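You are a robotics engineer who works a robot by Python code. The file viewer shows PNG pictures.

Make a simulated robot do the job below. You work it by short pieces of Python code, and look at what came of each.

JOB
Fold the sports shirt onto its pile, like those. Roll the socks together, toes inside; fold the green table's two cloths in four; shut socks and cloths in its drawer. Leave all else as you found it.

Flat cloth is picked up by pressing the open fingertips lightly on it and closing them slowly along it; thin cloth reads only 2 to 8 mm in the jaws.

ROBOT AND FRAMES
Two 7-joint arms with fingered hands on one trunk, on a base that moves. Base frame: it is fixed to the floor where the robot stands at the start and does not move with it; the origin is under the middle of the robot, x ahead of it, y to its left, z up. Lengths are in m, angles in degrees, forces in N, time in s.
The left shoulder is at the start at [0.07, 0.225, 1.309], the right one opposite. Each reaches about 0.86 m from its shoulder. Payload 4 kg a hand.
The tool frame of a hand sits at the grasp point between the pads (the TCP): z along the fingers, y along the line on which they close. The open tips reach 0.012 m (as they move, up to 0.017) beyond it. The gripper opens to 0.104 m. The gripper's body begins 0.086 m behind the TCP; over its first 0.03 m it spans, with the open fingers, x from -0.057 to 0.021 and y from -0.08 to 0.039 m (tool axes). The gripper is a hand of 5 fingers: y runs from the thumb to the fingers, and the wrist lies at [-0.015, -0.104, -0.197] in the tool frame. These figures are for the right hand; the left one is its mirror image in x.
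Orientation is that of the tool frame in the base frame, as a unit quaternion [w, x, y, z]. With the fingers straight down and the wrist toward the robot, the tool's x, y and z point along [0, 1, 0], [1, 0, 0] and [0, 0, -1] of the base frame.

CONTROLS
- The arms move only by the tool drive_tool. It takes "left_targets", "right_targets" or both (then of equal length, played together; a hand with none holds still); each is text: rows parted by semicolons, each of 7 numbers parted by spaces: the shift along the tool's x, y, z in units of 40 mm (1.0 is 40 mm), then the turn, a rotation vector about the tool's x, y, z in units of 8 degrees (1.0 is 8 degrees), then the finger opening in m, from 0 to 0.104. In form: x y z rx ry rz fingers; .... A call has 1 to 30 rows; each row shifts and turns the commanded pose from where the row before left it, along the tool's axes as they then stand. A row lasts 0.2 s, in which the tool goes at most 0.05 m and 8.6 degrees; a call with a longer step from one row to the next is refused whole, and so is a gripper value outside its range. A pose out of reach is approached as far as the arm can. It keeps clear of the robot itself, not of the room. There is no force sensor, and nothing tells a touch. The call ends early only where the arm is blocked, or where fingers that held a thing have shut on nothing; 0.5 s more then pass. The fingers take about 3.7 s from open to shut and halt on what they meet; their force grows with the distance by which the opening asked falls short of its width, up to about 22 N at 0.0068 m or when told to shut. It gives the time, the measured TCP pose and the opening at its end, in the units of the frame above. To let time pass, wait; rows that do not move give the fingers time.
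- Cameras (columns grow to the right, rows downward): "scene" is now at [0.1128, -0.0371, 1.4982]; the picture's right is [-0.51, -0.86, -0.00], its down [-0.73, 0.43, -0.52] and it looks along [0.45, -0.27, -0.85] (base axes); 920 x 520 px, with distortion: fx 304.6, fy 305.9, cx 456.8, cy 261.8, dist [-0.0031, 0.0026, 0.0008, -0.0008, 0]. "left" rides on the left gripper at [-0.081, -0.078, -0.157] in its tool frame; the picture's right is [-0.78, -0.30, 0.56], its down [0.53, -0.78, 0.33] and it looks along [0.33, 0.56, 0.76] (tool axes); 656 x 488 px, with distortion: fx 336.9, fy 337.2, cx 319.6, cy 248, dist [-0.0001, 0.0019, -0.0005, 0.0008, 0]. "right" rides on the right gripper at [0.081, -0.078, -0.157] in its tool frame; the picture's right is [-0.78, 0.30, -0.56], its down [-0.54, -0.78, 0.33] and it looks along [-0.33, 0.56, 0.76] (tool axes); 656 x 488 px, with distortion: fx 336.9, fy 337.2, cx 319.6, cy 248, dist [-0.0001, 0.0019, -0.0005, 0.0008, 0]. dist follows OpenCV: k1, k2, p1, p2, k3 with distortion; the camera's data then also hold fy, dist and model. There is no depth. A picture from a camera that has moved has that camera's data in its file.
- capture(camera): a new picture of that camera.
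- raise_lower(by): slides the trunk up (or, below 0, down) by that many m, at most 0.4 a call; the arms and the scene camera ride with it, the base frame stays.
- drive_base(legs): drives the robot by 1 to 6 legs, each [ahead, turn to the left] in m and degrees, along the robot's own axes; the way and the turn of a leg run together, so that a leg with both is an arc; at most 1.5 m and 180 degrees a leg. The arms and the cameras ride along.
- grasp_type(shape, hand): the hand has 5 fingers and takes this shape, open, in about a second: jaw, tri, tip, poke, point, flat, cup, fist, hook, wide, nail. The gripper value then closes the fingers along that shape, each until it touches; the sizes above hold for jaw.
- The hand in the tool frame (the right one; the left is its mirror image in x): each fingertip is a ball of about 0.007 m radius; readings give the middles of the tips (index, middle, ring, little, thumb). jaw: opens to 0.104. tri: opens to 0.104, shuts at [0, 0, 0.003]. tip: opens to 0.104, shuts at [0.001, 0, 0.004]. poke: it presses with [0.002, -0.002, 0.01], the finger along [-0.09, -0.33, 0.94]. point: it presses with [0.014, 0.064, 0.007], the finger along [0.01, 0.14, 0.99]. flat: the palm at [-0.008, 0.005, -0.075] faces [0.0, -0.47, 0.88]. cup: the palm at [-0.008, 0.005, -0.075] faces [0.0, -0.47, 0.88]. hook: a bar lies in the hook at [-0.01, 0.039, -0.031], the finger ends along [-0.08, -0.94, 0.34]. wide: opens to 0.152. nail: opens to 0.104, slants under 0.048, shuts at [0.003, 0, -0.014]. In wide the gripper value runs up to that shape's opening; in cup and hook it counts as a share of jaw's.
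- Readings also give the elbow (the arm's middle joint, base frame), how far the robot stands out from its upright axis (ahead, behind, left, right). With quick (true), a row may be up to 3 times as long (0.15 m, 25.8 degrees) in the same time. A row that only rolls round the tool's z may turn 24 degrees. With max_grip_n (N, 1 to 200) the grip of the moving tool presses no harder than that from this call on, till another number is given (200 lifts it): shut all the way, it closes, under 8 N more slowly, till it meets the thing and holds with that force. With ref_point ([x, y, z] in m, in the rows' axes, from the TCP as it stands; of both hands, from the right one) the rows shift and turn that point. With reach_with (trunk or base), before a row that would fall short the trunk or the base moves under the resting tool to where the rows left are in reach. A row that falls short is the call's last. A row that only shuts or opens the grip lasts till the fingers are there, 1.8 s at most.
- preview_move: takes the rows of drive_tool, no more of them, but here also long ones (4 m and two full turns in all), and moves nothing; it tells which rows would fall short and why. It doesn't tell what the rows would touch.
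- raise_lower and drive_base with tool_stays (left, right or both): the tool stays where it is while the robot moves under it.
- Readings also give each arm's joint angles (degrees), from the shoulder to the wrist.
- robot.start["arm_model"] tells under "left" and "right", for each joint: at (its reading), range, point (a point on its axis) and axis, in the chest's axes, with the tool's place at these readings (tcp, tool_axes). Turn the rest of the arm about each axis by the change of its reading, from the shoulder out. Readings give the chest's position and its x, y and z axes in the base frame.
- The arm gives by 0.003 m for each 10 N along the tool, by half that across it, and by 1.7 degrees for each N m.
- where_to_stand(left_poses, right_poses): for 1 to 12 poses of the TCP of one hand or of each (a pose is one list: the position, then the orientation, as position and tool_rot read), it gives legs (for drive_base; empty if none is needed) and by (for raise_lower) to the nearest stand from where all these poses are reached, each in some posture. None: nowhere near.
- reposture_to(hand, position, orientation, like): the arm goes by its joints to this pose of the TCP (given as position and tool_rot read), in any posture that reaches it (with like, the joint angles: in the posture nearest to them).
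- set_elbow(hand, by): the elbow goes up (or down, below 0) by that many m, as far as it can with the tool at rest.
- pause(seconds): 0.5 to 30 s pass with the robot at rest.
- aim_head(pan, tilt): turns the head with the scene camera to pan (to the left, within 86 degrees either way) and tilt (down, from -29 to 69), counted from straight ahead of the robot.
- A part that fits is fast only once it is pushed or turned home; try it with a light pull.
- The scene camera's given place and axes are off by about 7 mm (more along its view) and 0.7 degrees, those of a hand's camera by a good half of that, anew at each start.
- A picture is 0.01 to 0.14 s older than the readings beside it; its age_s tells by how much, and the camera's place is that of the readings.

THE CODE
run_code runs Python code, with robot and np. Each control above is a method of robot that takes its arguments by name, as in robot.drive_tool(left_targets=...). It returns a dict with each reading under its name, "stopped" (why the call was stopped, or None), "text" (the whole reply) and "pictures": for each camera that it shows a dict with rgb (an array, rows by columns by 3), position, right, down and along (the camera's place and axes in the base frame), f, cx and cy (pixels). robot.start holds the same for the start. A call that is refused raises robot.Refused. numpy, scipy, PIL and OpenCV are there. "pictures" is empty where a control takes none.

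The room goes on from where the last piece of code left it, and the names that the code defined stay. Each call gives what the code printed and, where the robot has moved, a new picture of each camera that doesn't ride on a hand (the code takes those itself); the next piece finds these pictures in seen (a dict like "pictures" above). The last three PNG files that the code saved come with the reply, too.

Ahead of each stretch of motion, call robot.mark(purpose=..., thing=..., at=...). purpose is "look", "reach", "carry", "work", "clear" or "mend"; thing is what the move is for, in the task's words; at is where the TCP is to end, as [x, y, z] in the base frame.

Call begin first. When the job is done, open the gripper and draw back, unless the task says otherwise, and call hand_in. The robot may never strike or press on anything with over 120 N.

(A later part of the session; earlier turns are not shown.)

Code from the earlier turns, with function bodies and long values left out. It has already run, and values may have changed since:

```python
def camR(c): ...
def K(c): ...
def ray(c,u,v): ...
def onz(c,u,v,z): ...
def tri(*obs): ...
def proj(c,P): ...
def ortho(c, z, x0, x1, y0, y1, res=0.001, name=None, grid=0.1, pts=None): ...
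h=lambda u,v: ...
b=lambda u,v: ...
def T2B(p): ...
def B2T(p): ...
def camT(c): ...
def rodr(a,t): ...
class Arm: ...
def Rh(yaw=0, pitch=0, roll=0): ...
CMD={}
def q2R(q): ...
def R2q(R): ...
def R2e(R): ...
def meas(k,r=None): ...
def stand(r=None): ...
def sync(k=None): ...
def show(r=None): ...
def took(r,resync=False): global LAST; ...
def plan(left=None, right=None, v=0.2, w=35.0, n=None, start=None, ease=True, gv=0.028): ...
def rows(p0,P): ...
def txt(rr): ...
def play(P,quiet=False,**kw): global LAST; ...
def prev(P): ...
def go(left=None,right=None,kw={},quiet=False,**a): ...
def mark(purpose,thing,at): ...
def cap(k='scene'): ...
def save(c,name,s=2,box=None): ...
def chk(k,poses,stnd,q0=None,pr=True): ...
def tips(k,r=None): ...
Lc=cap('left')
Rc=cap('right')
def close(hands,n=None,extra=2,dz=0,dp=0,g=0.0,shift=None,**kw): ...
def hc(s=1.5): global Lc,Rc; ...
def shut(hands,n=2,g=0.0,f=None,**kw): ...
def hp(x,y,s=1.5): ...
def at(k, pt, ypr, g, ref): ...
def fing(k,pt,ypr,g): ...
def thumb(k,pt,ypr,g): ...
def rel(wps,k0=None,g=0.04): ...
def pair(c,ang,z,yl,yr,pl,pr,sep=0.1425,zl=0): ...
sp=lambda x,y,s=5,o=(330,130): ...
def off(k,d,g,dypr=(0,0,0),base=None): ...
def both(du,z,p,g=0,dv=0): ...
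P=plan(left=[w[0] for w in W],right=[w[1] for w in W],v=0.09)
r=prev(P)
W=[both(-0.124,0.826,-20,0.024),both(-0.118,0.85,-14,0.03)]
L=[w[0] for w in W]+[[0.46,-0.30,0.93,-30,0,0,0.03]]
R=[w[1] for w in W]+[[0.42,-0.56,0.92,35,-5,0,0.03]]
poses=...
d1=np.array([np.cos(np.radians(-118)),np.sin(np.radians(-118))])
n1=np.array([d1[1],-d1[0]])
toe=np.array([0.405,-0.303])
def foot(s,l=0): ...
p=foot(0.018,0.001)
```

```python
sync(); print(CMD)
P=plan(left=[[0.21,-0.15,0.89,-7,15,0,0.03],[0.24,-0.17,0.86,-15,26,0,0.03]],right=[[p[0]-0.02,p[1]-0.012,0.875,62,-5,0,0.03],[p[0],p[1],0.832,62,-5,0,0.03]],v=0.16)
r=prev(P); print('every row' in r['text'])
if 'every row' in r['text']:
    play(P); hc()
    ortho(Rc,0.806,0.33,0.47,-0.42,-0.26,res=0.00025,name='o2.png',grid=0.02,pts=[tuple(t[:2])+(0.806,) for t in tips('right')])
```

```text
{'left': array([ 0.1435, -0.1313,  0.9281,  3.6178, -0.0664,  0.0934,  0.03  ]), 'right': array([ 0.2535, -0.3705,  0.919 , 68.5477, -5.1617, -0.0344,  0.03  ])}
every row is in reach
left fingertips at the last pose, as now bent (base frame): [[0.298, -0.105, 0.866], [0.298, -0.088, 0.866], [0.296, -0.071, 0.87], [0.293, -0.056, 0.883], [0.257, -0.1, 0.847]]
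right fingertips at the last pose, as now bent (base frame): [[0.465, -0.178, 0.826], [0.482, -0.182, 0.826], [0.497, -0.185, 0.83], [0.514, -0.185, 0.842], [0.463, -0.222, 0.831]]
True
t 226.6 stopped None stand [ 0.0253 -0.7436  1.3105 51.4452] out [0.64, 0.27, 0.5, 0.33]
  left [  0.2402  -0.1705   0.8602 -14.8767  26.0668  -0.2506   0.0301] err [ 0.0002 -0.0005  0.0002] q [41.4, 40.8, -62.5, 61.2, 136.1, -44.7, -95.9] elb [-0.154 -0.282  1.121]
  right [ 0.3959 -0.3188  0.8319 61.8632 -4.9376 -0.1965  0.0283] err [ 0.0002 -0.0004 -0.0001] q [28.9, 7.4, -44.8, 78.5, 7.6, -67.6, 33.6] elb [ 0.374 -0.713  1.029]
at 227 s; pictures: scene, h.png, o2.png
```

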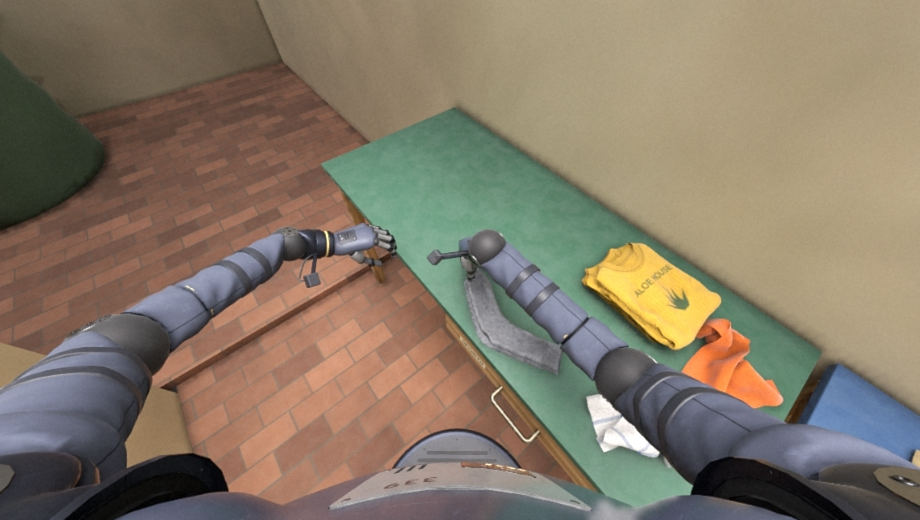

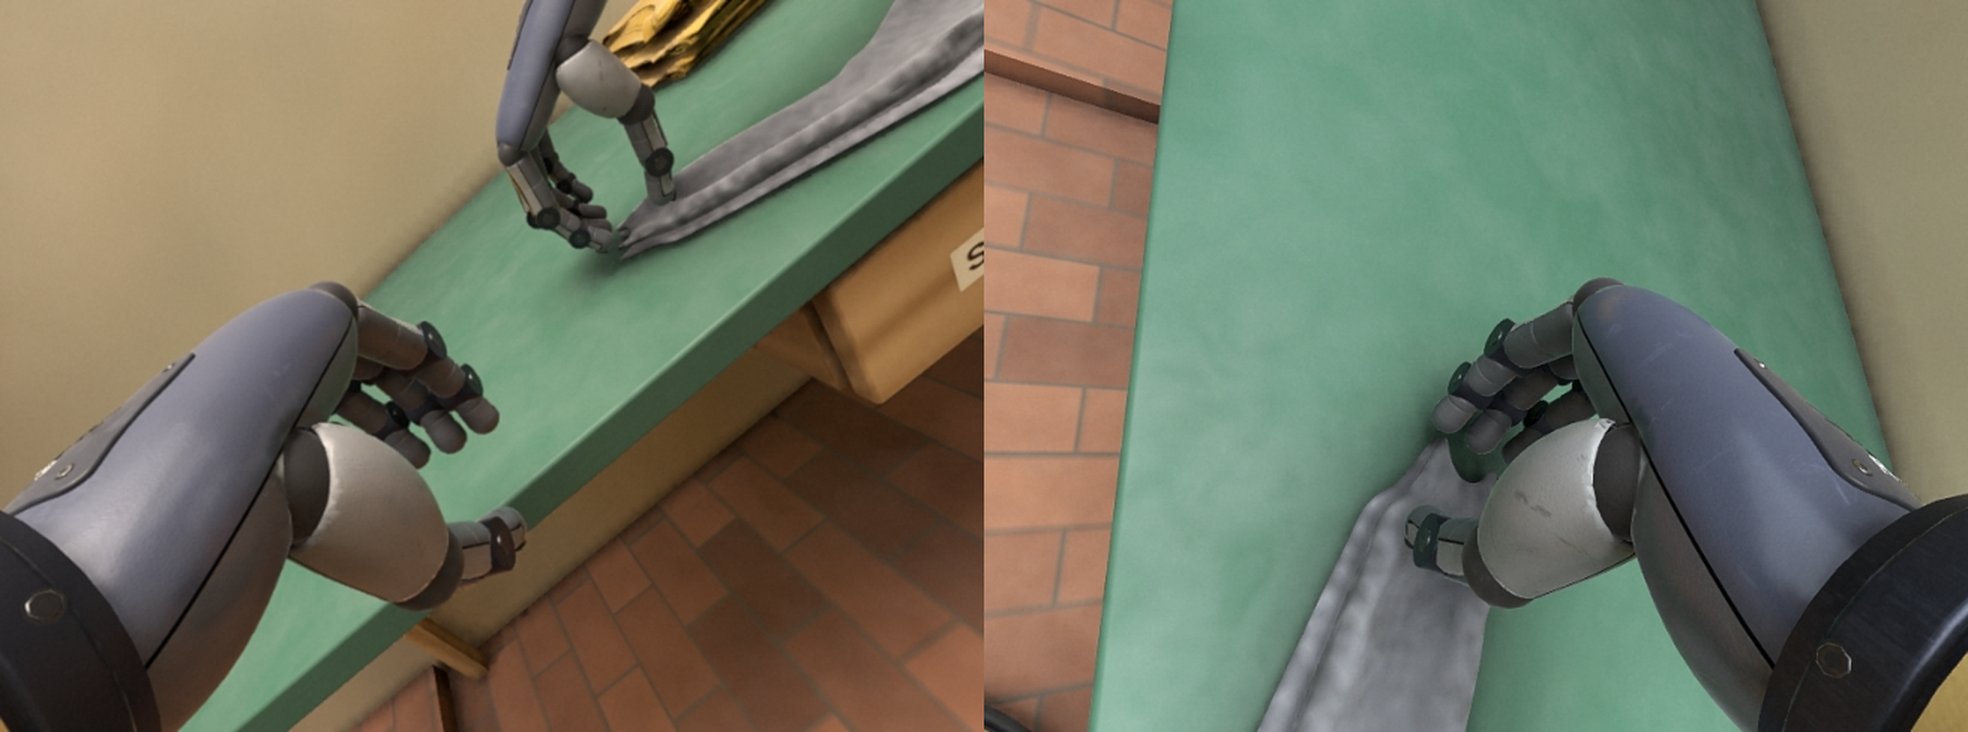

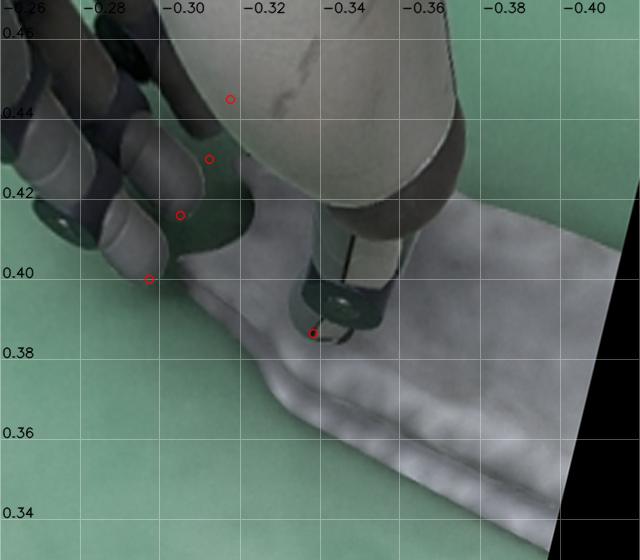

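```python
import cv2
from PIL import Image
def view(c,pt,half=0.08,size=(800,600),name=None):
    pt=np.array(pt,float); pos=np.array(c['position'],float); a=pt-pos; D=np.linalg.norm(a); a/=D
    r_=np.cross(a,[0,0,1.]); r_/=np.linalg.norm(r_); d_=np.cross(a,r_)
    W_,H_=size; xs=(np.arange(W_)-W_/2)/(W_/2)*half; ys=(np.arange(H_)-H_/2)/(W_/2)*half
    X,Y=np.meshgrid(xs,ys); Pp=pt[None,None]+X[...,None]*r_+Y[...,None]*d_-pos
    x=Pp@np.array(c['right']); y=Pp@np.array(c['down']); z=Pp@np.array(c['along'])
    im=cv2.remap(c['rgb'],(c['cx']+c['f']*x/z).astype(np.float32),(c['cy']+c.get('fy',c['f'])*y/z).astype(np.float32),cv2.INTER_CUBIC)
    if name: Image.fromarray(im).save(name)
    return im
def sv(pt,half=0.08):
    global Lc,Rc
    Lc=cap('left'); Rc=cap('right')
    Image.fromarray(np.hstack([view(Lc,pt,half),view(Rc,pt,half)])).save('v.png')
def RP(s,z,pitch,g,l=-0.004,yaw=62):
    q=foot(s,l); return [q[0],q[1],z,yaw,pitch,0,g]
go(right=[RP(0.019,0.8135,-5,0.03)],v=0.06)
shut(['right'],n=2,f=7.5)
mark('work','socks',RP(0.085,0.83,30,0)[:3])
go(right=[RP(0.024,0.832,3,0),RP(0.045,0.852,15,0)],v=0.08)
sv(list(foot(0.05))+[0.83])
```

```text
t 227.7 stopped None stand [ 0.025  -0.7437  1.3105 51.4452] out [0.64, 0.27, 0.5, 0.33]
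  left [  0.24    -0.1701   0.8602 -14.8973  25.9883  -0.1622   0.0301] err [-0.     -0.0001  0.0002] q [41.4, 40.9, -62.6, 61.2, 136.0, -44.6, -95.8] elb [-0.154 -0.282  1.121]
  right [ 0.3994 -0.3211  0.8142 61.8639 -4.8238 -0.1839  0.0284] err [-0.0003  0.0005  0.0007] q [28.3, 7.4, -44.9, 75.8, 7.3, -64.4, 33.5] elb [ 0.372 -0.715  1.027]
t 229.6 stopped None stand [ 0.0249 -0.7441  1.3105 51.4452] out [0.64, 0.27, 0.5, 0.33]
  left [  0.2398  -0.1703   0.8603 -14.8973  25.9883  -0.1622   0.0301] err [-0.0002 -0.0003  0.0003] q [41.4, 40.8, -62.6, 61.2, 136.0, -44.6, -95.8] elb [-0.154 -0.282  1.121]
  right [ 0.3992 -0.3216  0.8146 61.7489 -4.9368 -0.2014  0.    ] err [-0.0004  0.      0.0011] q [28.3, 7.4, -44.8, 75.9, 7.3, -64.6, 33.5] elb [ 0.372 -0.715  1.027]
right tips [[0.0055, 0.0027, 0.004], [-0.0113, 0.0024, 0.0055], [-0.0274, 0.001, 0.0006], [-0.0425, 0.0026, -0.0124], [0.0006, -0.0098, 0.0036]]
t 231.1 stopped None stand [ 0.0251 -0.7438  1.3108 51.4452] out [0.64, 0.27, 0.5, 0.37]
  left [  0.24    -0.1702   0.8601 -14.8973  25.9883  -0.1622   0.0301] err [-0.     -0.0002  0.0001] q [41.4, 40.8, -62.5, 61.1, 136.0, -44.6, -95.8] elb [-0.154 -0.282  1.121]
  right [ 0.3868 -0.3453  0.8524 61.9283 14.8177 -0.2313  0.    ] err [-0.0006 -0.0007  0.0004] q [15.7, 14.7, -46.0, 95.5, -12.6, -55.2, 45.0] elb [ 0.362 -0.795  1.004]
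at 231 s; pictures: scene, v.png
```

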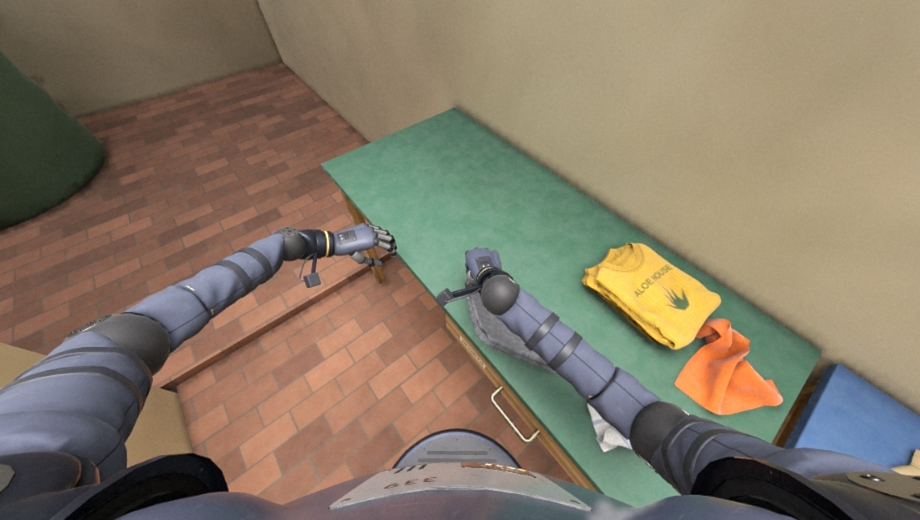

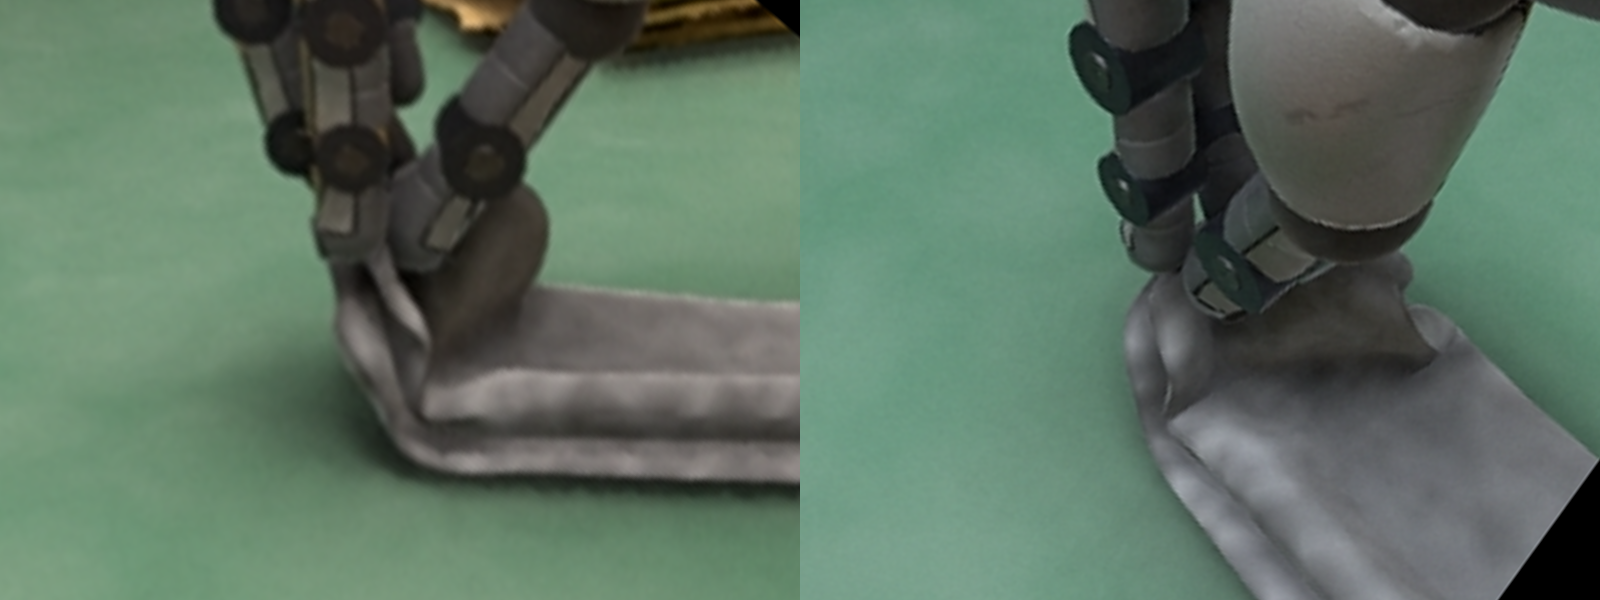

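```python
go(right=[RP(0.07,0.848,26,0),RP(0.092,0.830,36,0)],v=0.06)
sv(list(foot(0.07))+[0.82])
```

```text
t 232.9 stopped None stand [ 0.0251 -0.7438  1.3108 51.4452] out [0.64, 0.27, 0.5, 0.36]
  left [  0.24    -0.1701   0.8601 -14.8973  25.9883  -0.1622   0.0301] err [-0.     -0.0001  0.0001] q [41.4, 40.8, -62.6, 61.1, 136.0, -44.6, -95.8] elb [-0.154 -0.282  1.121]
  right [ 0.3648 -0.3862  0.8307 61.8722 35.8218  0.3097  0.    ] err [-0.0006 -0.0001  0.0007] q [-4.3, 13.3, -39.5, 94.8, -60.1, -30.2, 74.1] elb [ 0.289 -0.876  0.987]
at 233 s; pictures: scene, v.png
```

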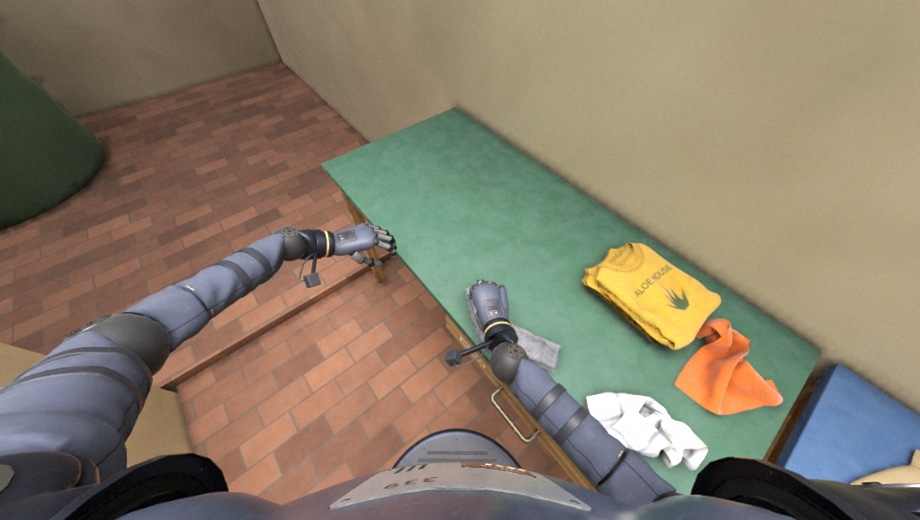

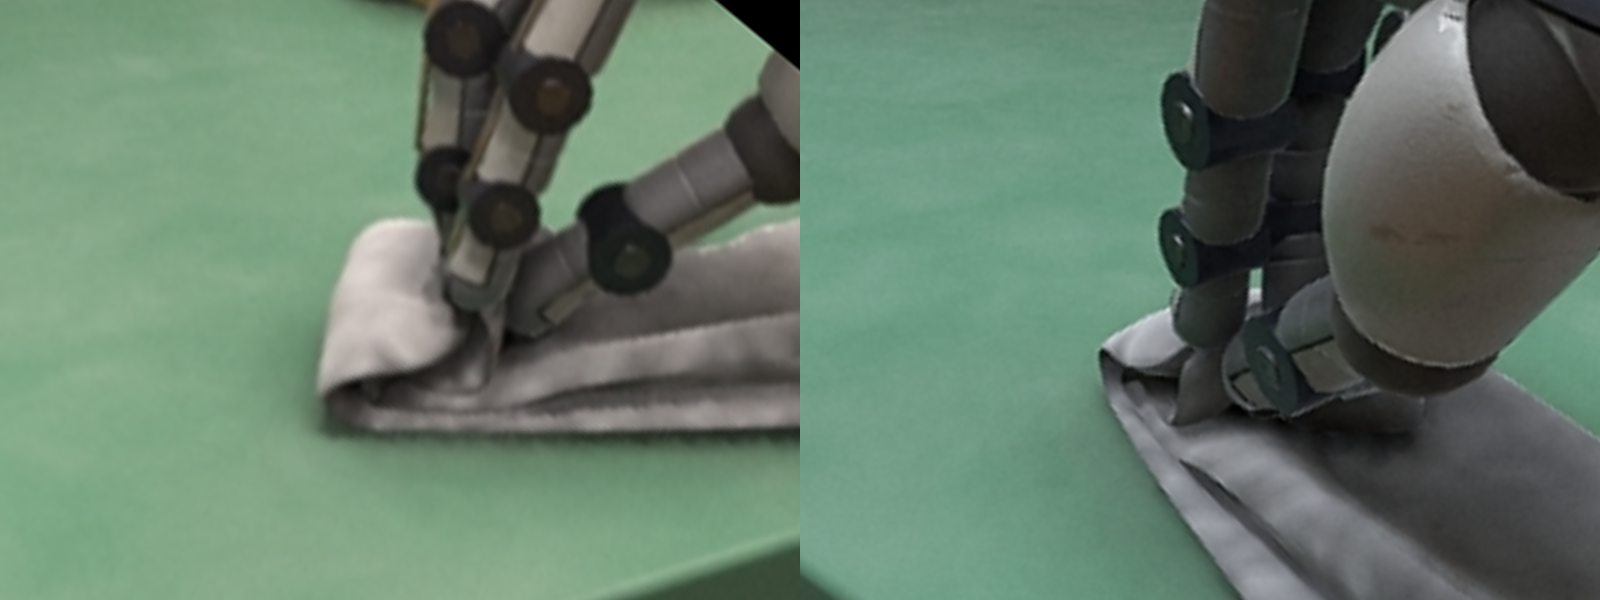

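```python
print(tips('right'))
go(right=[RP(0.099,0.833,20,0.018),RP(0.092,0.850,0,0.03)],v=0.06)
sv(list(foot(0.07))+[0.82])
```

```text
[[ 0.3608 -0.3773  0.8294]
 [ 0.3772 -0.3869  0.8276]
 [ 0.3895 -0.398   0.8307]
 [ 0.3999 -0.4107  0.8421]
 [ 0.3623 -0.3906  0.8225]]
t 235.1 stopped None stand [ 0.0251 -0.7435  1.3108 51.4452] out [0.64, 0.27, 0.5, 0.37]
  left [  0.2399  -0.17     0.86   -14.8973  25.9883  -0.1622   0.0301] err [-0.0001  0.      0.    ] q [41.4, 40.8, -62.6, 61.1, 136.0, -44.6, -95.8] elb [-0.154 -0.282  1.121]
  right [ 0.3644 -0.3862  0.8505 61.884   0.1014  0.1264  0.0298] err [-0.001  -0.0001  0.0005] q [16.2, 14.6, -44.4, 100.4, 0.1, -71.2, 37.6] elb [ 0.363 -0.792  1.005]
at 235 s; pictures: scene, v.png
```

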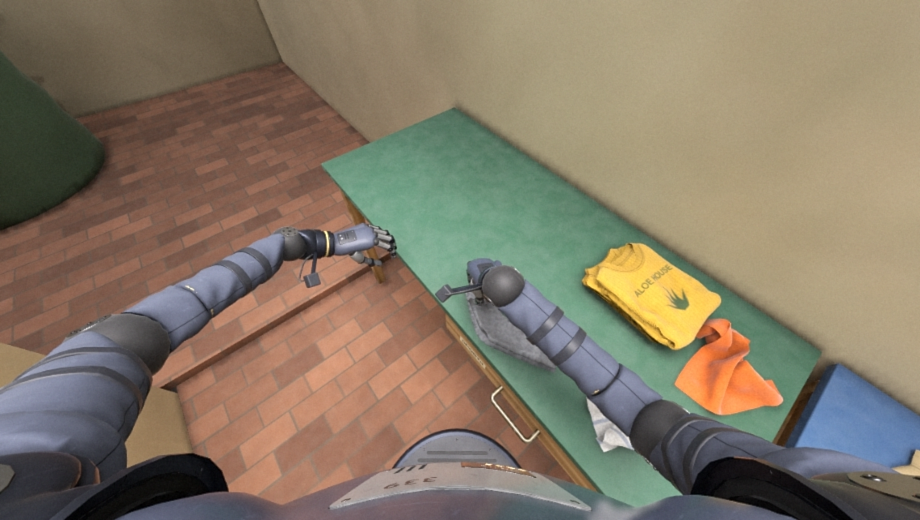

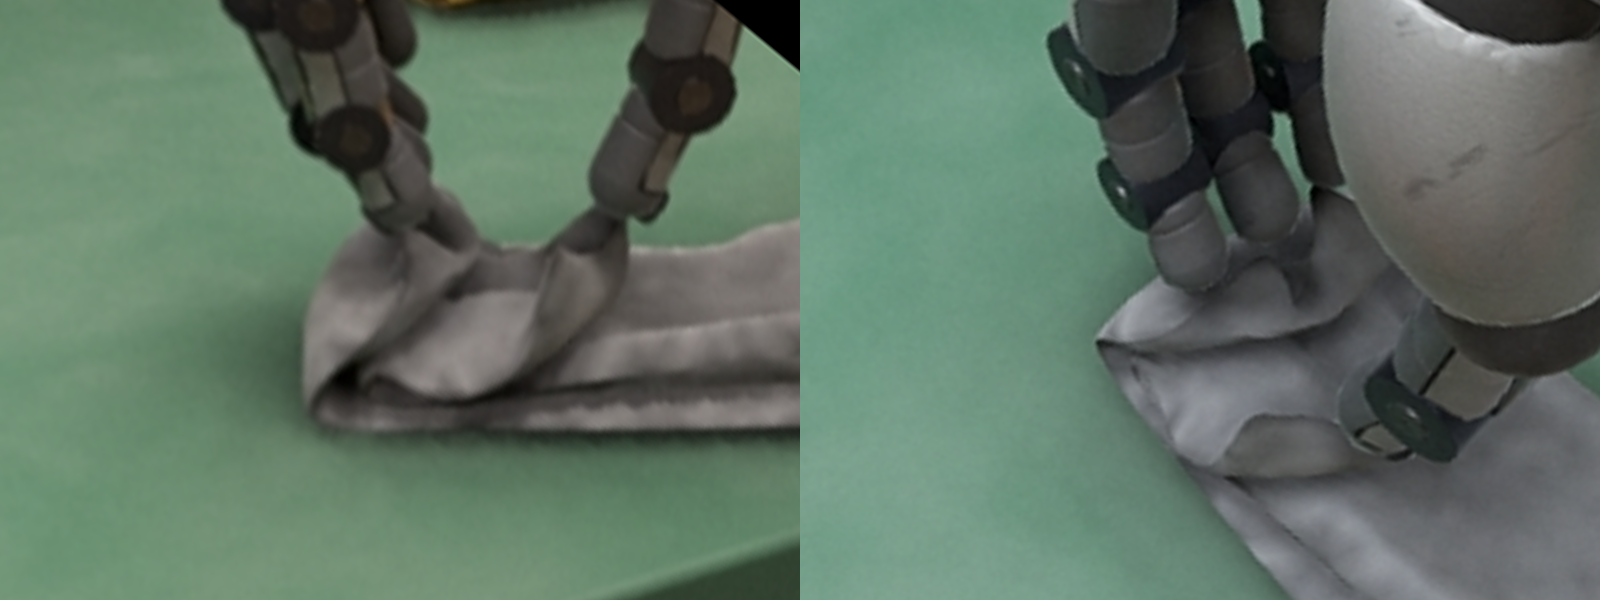

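```python
sv(list(foot(0.07))+[0.825],0.06)
print(tips('right'))
def sfoot(P_): 
    q=np.array(P_[:2])-toe; return np.round([q@d1,q@n1,P_[2]],4)
print([sfoot(t) for t in tips('right')])
```

```text
[[ 0.3692 -0.3641  0.8471]
 [ 0.3842 -0.3718  0.8466]
 [ 0.3995 -0.3792  0.851 ]
 [ 0.4129 -0.3861  0.862 ]
 [ 0.3531 -0.4063  0.8468]]
[array([0.0707, 0.003 , 0.8471]), array([ 0.0705, -0.0139,  0.8466]), array([ 0.0699, -0.0309,  0.851 ]), array([ 0.0697, -0.046 ,  0.862 ]), array([ 0.1155, -0.0026,  0.8468])]
at 235 s; pictures: v.png
```

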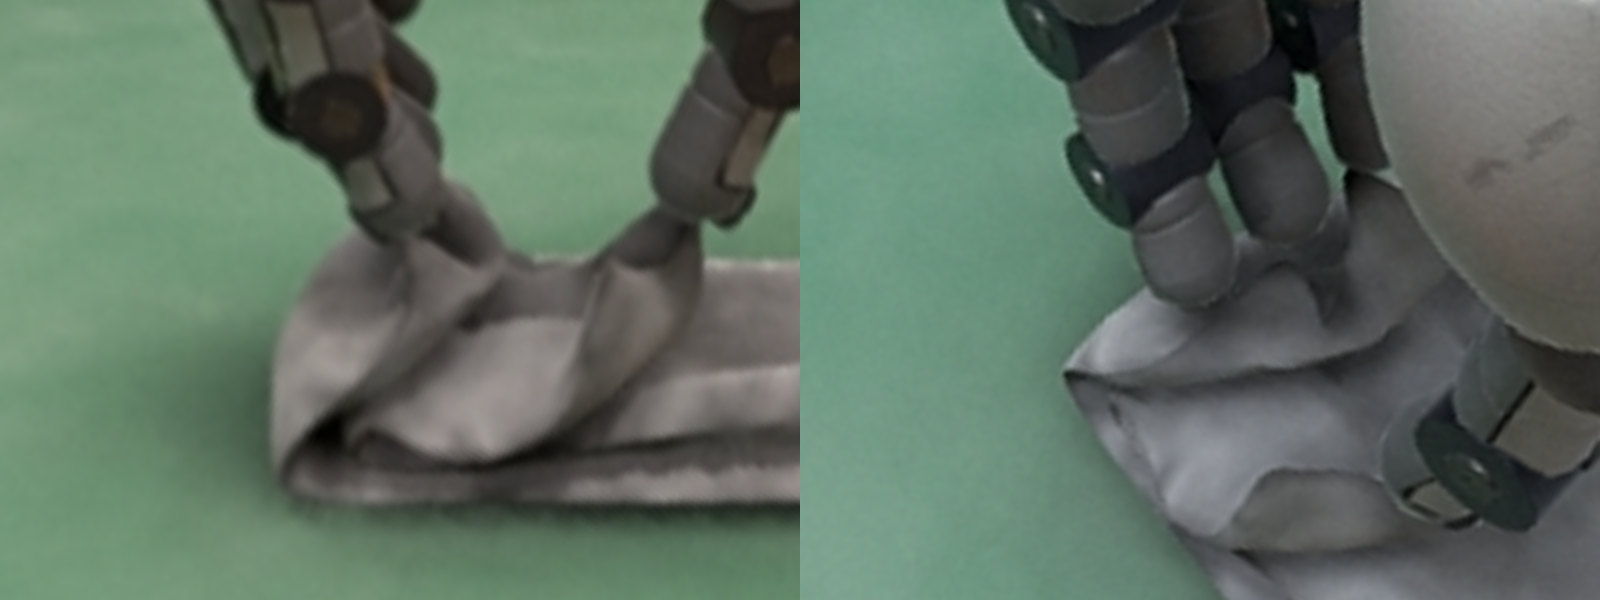

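```python
def RF(s,z,pitch,g,l=-0.004,yaw=62):
    # pose whose middle fingertip centre is at (s,z)
    h=g/2+0.007; p_=np.radians(pitch)
    ds=-(h*np.cos(p_)+0.004*np.sin(p_)); dz=h*np.sin(p_)-0.004*np.cos(p_)
    return RP(s-ds,z-dz,pitch,g,l,yaw)
print(RF(0.0705,0.8466,0,0.03),CMD['right'])
go(right=[RF(0.080,0.834,-12,0.03),RF(0.090,0.823,-22,0.03)],v=0.05)
sv(list(foot(0.07))+[0.825],0.06)
```

```text
[np.float64(0.3651056708137408), np.float64(-0.38655053859059424), np.float64(0.8506), 62, 0, 0, 0.03] [ 0.3653 -0.3861  0.85   62.      0.      0.      0.03  ]
t 236.5 stopped None stand [ 0.0249 -0.7434  1.3103 51.4452] out [0.64, 0.27, 0.5, 0.34]
  left [  0.2399  -0.1699   0.86   -14.8973  25.9883  -0.1622   0.0301] err [-0.0001  0.0001  0.    ] q [41.4, 40.9, -62.6, 61.2, 135.9, -44.6, -95.7] elb [-0.154 -0.282  1.121]
  right [  0.3568  -0.4008   0.8353  61.7732 -21.9201   0.0104   0.03  ] err [-0.0006  0.0002  0.0003] q [24.9, 9.5, -42.5, 88.2, 15.7, -87.6, 31.3] elb [ 0.371 -0.737  1.019]
at 236 s; pictures: scene, v.png
```

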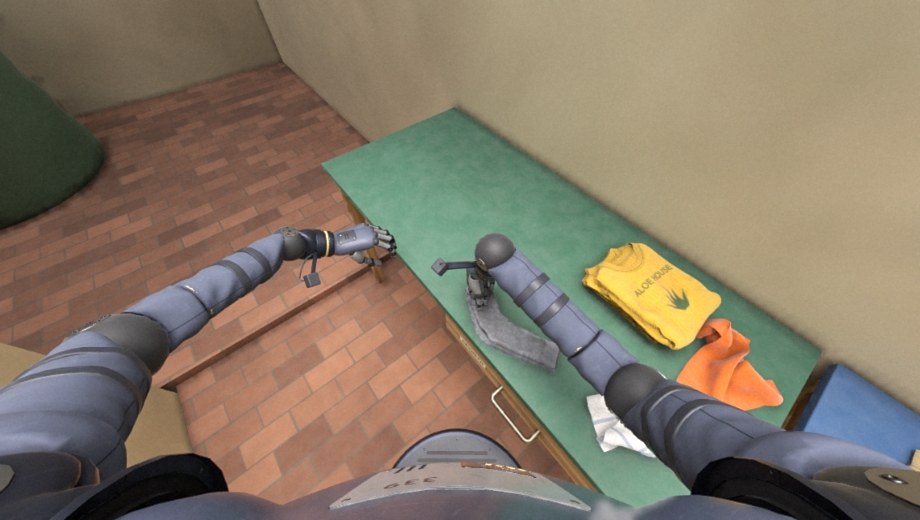

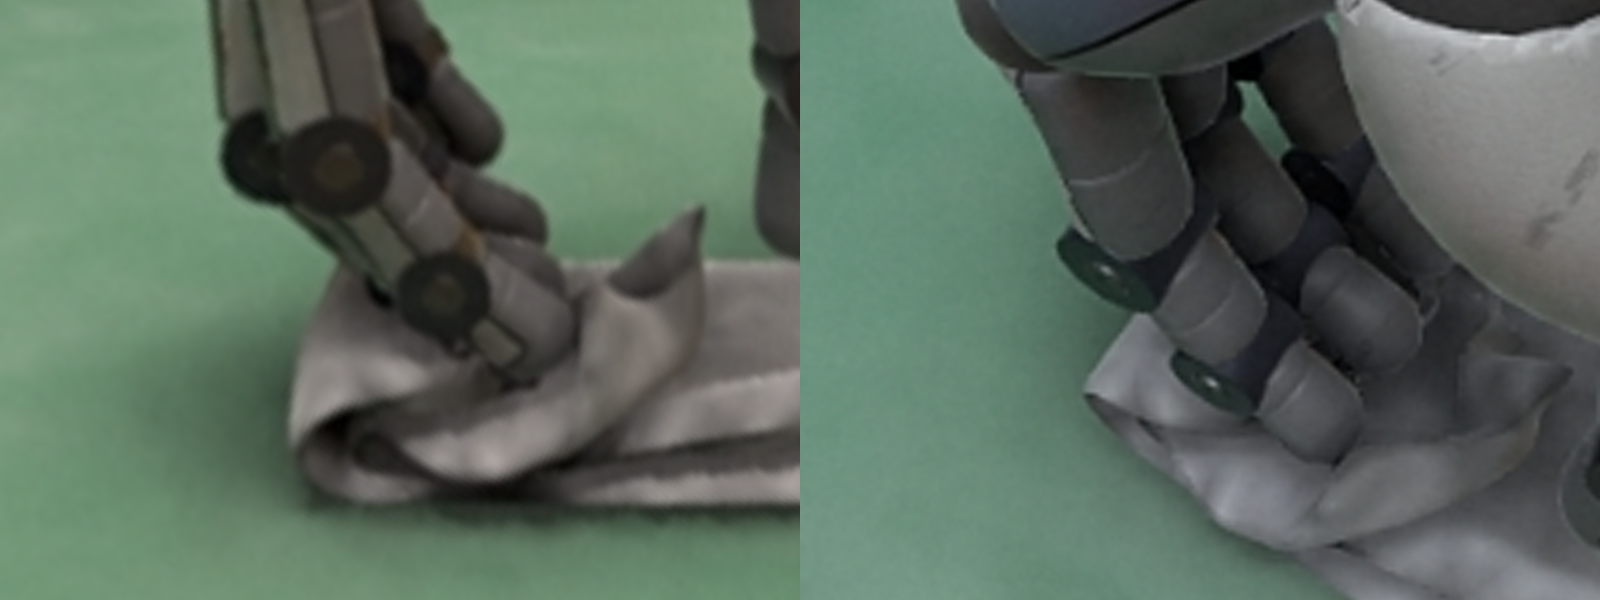

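```python
mark('reach','socks',RF(0.04,0.81,-20,0.04)[:3])
go(right=[RF(0.086,0.842,-22,0.03),RF(0.066,0.856,-22,0.04),RF(0.040,0.846,-22,0.04)],v=0.07)
sv(list(foot(0.07))+[0.825],0.06)
```

```text
t 238.4 stopped None stand [ 0.0252 -0.7436  1.3109 51.4452] out [0.64, 0.27, 0.5, 0.33]
  left [  0.24    -0.17     0.86   -14.8973  25.9883  -0.1622   0.0301] err [ 0. -0.  0.] q [41.4, 40.8, -62.6, 61.1, 136.0, -44.6, -95.9] elb [-0.154 -0.282  1.121]
  right [  0.3786  -0.3606   0.8609  61.8937 -21.9225   0.0337   0.0389] err [-0.0001  0.0004  0.0011] q [32.8, 6.9, -42.6, 80.5, 19.1, -87.7, 29.9] elb [ 0.384 -0.697  1.042]
at 238 s; pictures: scene, v.png
```

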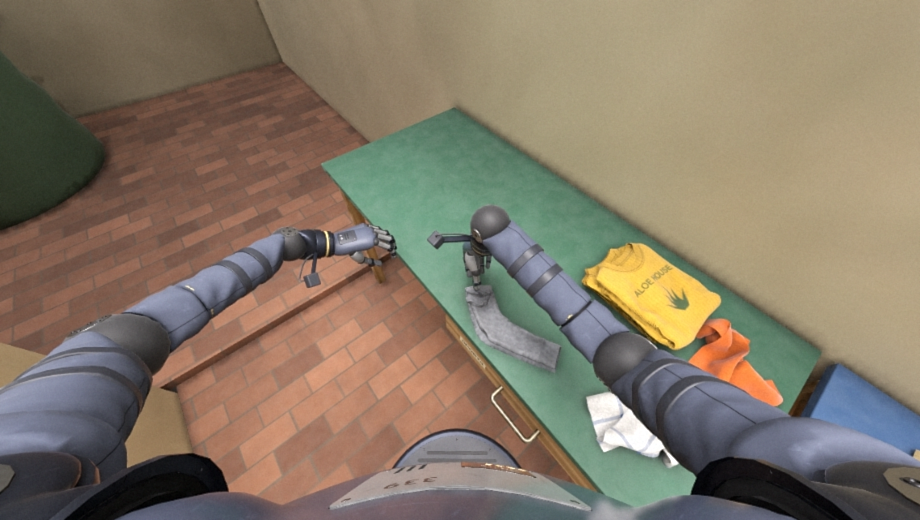

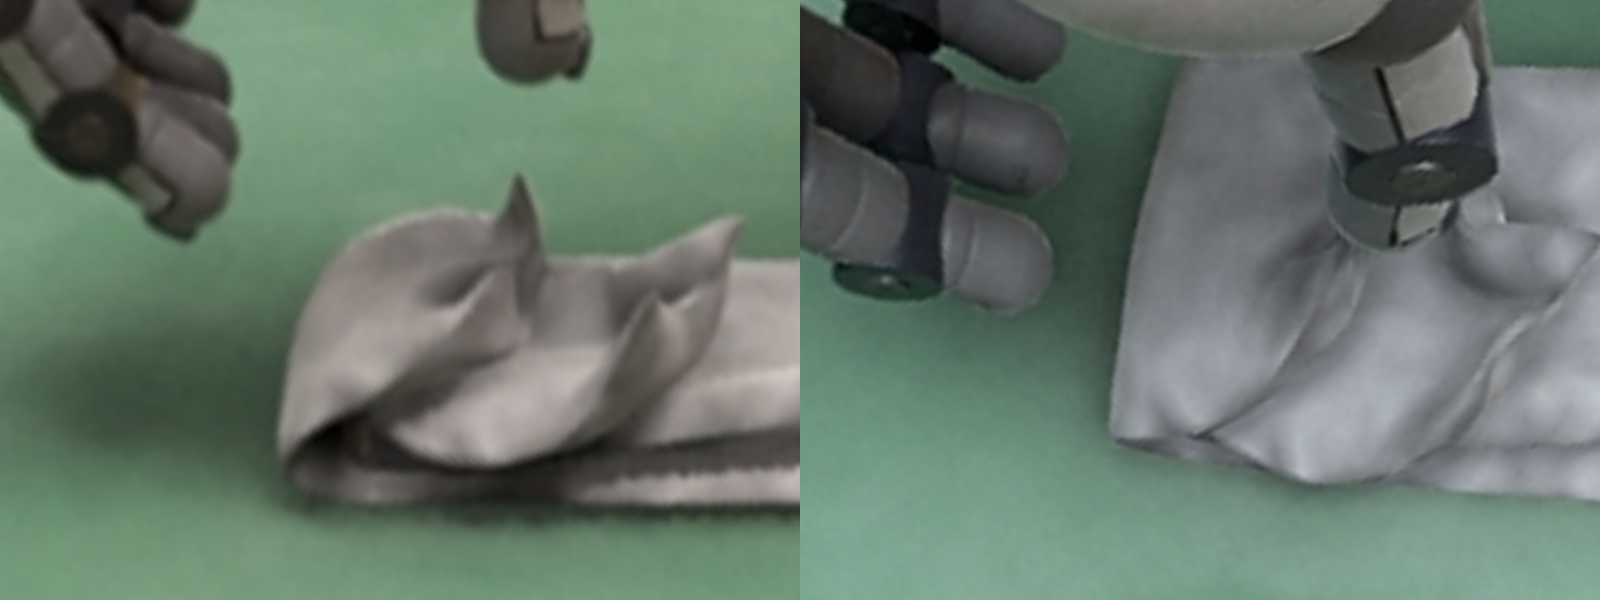

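```python
go(right=[RF(0.036,0.818,-30,0.042),RF(0.040,0.8095,-32,0.040),RF(0.056,0.8095,-32,0.016)],v=0.06)
sv(list(foot(0.07))+[0.825],0.06)
```

```text
t 241.3 stopped None stand [ 0.025  -0.7436  1.3109 51.4452] out [0.64, 0.27, 0.5, 0.31]
  left [  0.24    -0.1701   0.8601 -14.8973  25.9883  -0.1622   0.0301] err [-0.     -0.0001  0.0001] q [41.4, 40.8, -62.5, 61.1, 136.0, -44.6, -95.9] elb [-0.154 -0.282  1.121]
  right [  0.3767  -0.3638   0.8218  61.8979 -31.9966   0.1169   0.0169] err [-0.0005 -0.0001  0.001 ] q [36.4, 2.4, -42.1, 64.2, 23.0, -87.0, 25.4] elb [ 0.374 -0.667  1.054]
at 241 s; pictures: scene, v.png
```

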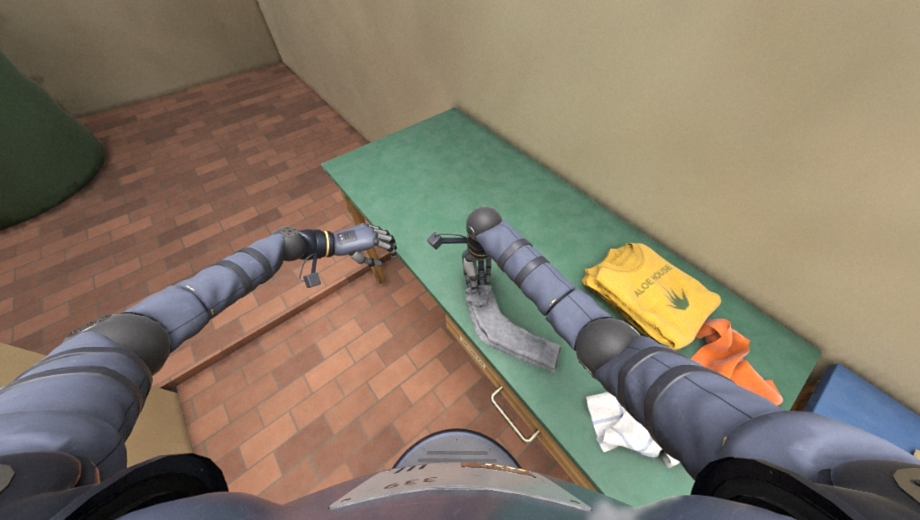

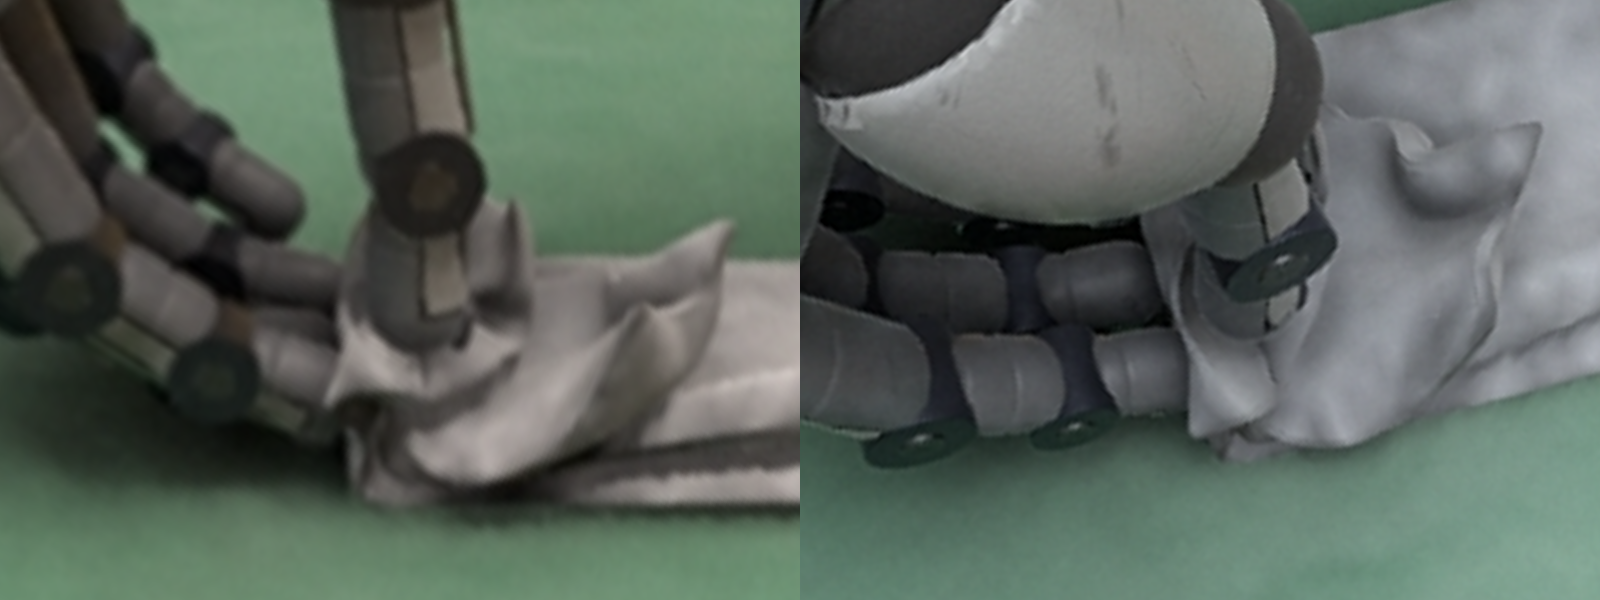

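```python
mark('work','socks',RP(0.14,0.84,35,0)[:3])
go(right=[RF(0.063,0.8095,-32,0.016)],v=0.05,quiet=True)
c=CMD['right'].copy(); c[2]-=0.003; c[6]=0.0
P=plan(right=[list(c)],n=2,gv=10); play(P,quiet=True,max_grip_n=6)
shut(['right'],n=1,f=6)
go(right=[RP(0.080,0.836,-15,0),RP(0.100,0.853,8,0)],v=0.07)
sv(list(foot(0.10))+[0.825],0.06)
```

```text
t 243.7 stopped None stand [ 0.025  -0.7436  1.3109 51.4452] out [0.64, 0.27, 0.5, 0.31]
  left [  0.2399  -0.1701   0.8601 -14.8973  25.9883  -0.1622   0.0301] err [-0.0001 -0.0001  0.0001] q [41.4, 40.8, -62.5, 61.1, 136.0, -44.6, -95.9] elb [-0.154 -0.282  1.121]
  right [  0.374   -0.3697   0.8186  61.8979 -31.9966   0.1169   0.0092] err [-0.      0.0002  0.0008] q [35.3, 3.0, -42.2, 65.8, 22.7, -87.2, 25.8] elb [ 0.374 -0.673  1.05 ]
right tips [[0.0061, 0.0089, 0.0028], [-0.0113, 0.01, 0.0026], [-0.028, 0.0068, 0.0001], [-0.0418, 0.0087, -0.012], [-0.0005, -0.007, 0.0006]]
t 245.7 stopped None stand [ 0.025  -0.7437  1.3108 51.4452] out [0.64, 0.27, 0.5, 0.39]
  left [  0.2399  -0.1702   0.8601 -14.8973  25.9883  -0.1622   0.0301] err [-0.0001 -0.0002  0.0001] q [41.4, 40.8, -62.6, 61.1, 136.0, -44.6, -95.8] elb [-0.154 -0.282  1.121]
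  right [ 0.3604 -0.3934  0.8535 61.8616  8.0766 -0.0354  0.008 ] err [-0.0012 -0.0002  0.0005] q [12.6, 18.4, -47.6, 104.6, -8.1, -64.7, 44.3] elb [ 0.367 -0.821  1.004]
at 246 s; pictures: scene, v.png
```

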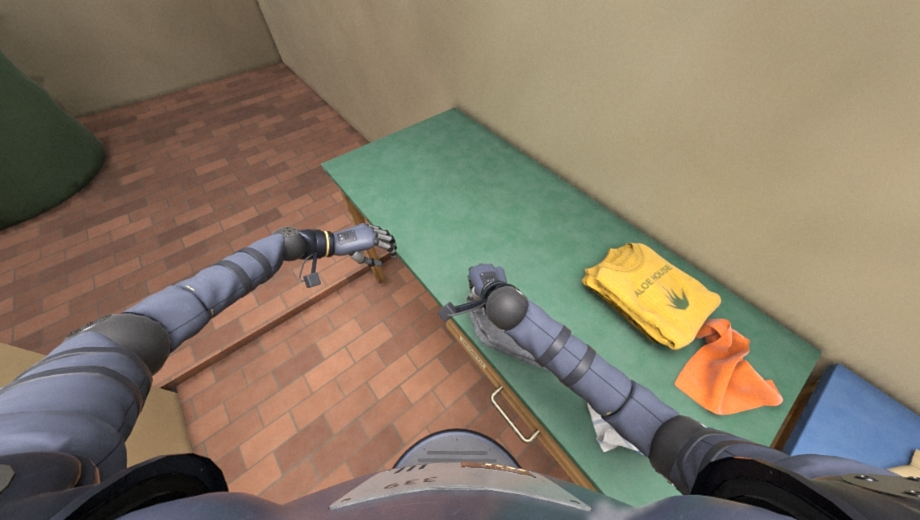

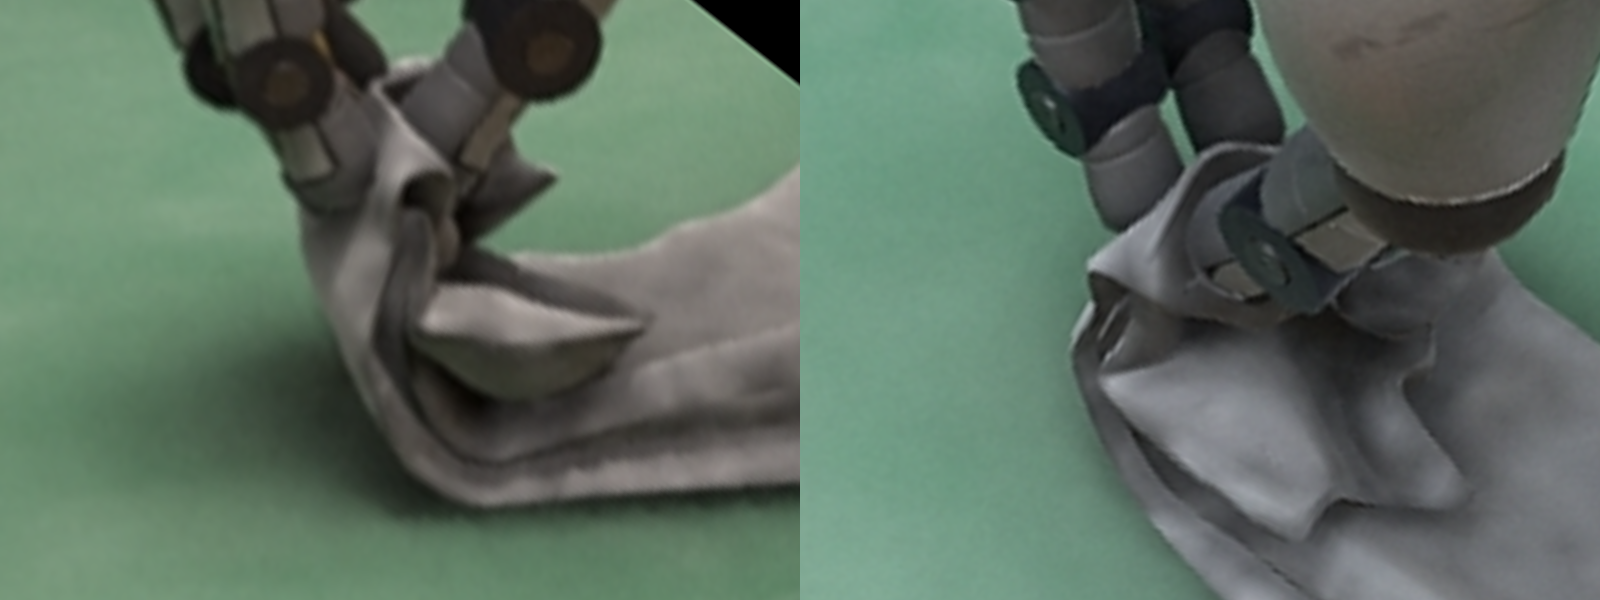

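```python
go(right=[RP(0.120,0.863,22,0),RP(0.152,0.853,38,0)],v=0.06)
sv(list(foot(0.125))+[0.825],0.06)
```

```text
t 247.6 stopped None stand [ 0.0251 -0.7437  1.31   51.4452] out [0.64, 0.27, 0.5, 0.4]
  left [  0.24    -0.17     0.8601 -14.8973  25.9883  -0.1622   0.0301] err [ 0.     -0.      0.0001] q [41.5, 40.9, -62.6, 61.3, 135.9, -44.6, -95.7] elb [-0.154 -0.282  1.121]
  right [ 0.3369 -0.4392  0.8535 62.2424 37.9535 -0.3136  0.008 ] err [-0.0003 -0.0001  0.0005] q [-11.5, 20.0, -43.5, 105.9, -66.9, -35.9, 79.5] elb [ 0.292 -0.93   0.999]
at 248 s; pictures: scene, v.png
```

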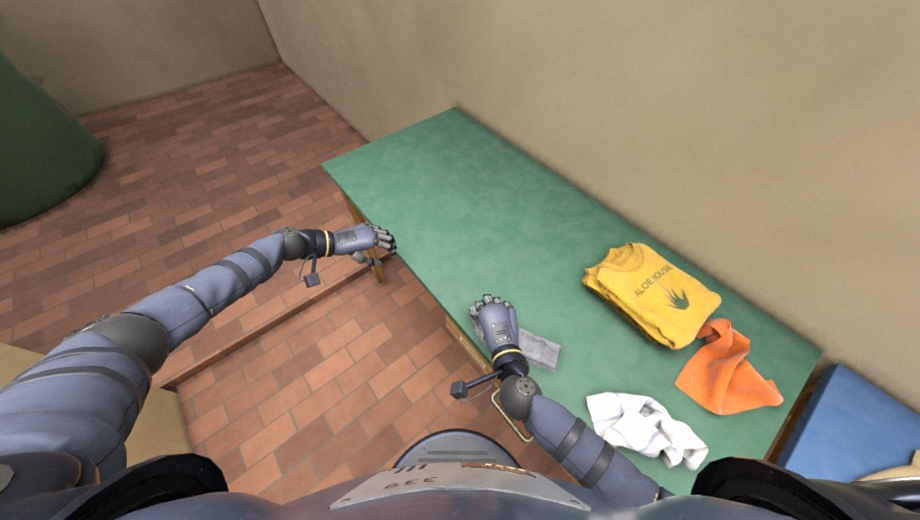

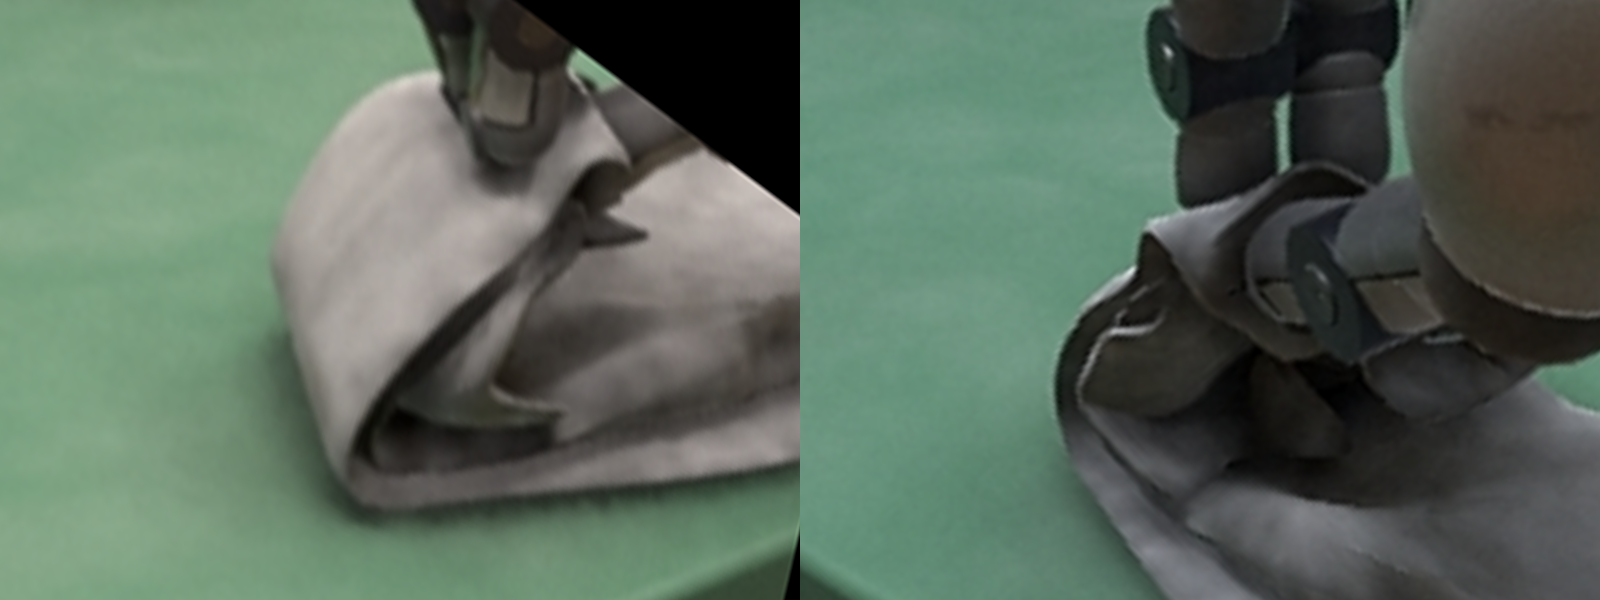

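```python
def WP(uv,z,yaw,pitch,g): return [uv[0],uv[1],z,yaw,pitch,0,g]
def WF(uv,z,yaw,pitch,g):
    # finger-tip line centre (at the hand's x=0) at uv,z
    h=g/2+0.007; p_=np.radians(pitch); f=np.array([np.cos(np.radians(yaw)),np.sin(np.radians(yaw))])
    q=np.array(uv)-f*(h*np.cos(p_)+0.004*np.sin(p_)); return [q[0],q[1],z-(h*np.sin(p_)-0.004*np.cos(p_)),yaw,pitch,0,g]
q=foot(0.160,-0.009)
go(right=[WP(q,0.836,78,38,0)],v=0.05,quiet=True)
sv(list(foot(0.135))+[0.825],0.06); Image.open('v.png').save('v0.png')
t=tips('right'); fp=t[0]*0.65+t[1]*0.35; print(t,fp)
fw=np.array([np.cos(np.radians(78)),np.sin(np.radians(78))])
go(right=[WF(fp[:2]-0.002*fw,fp[2]-0.004,78,22,0.018),WF(fp[:2]-0.006*fw,0.830,78,-5,0.034)],v=0.05)
sv(list(foot(0.135))+[0.825],0.06)
```

```text
[[ 0.3345 -0.4378  0.8405]
 [ 0.3501 -0.4416  0.8407]
 [ 0.3654 -0.4499  0.84  ]
 [ 0.3779 -0.4576  0.8507]
 [ 0.3365 -0.4526  0.8325]] [ 0.34   -0.4391  0.8406]
t 253.5 stopped None stand [ 0.0252 -0.7434  1.3107 51.4452] out [0.64, 0.27, 0.5, 0.47]
  left [  0.24    -0.1699   0.8598 -14.8973  25.9883  -0.1622   0.0301] err [ 0.      0.0001 -0.0002] q [41.4, 40.8, -62.6, 61.1, 136.0, -44.6, -95.8] elb [-0.154 -0.282  1.121]
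  right [ 0.3325 -0.4684  0.8366 77.9564 -4.9281  0.0384  0.0322] err [-0.0013 -0.0003  0.0005] q [26.5, 35.4, -68.1, 112.0, 15.2, -65.0, 45.3] elb [ 0.464 -0.837  1.064]
at 253 s; pictures: scene, v0.png, v.png
```

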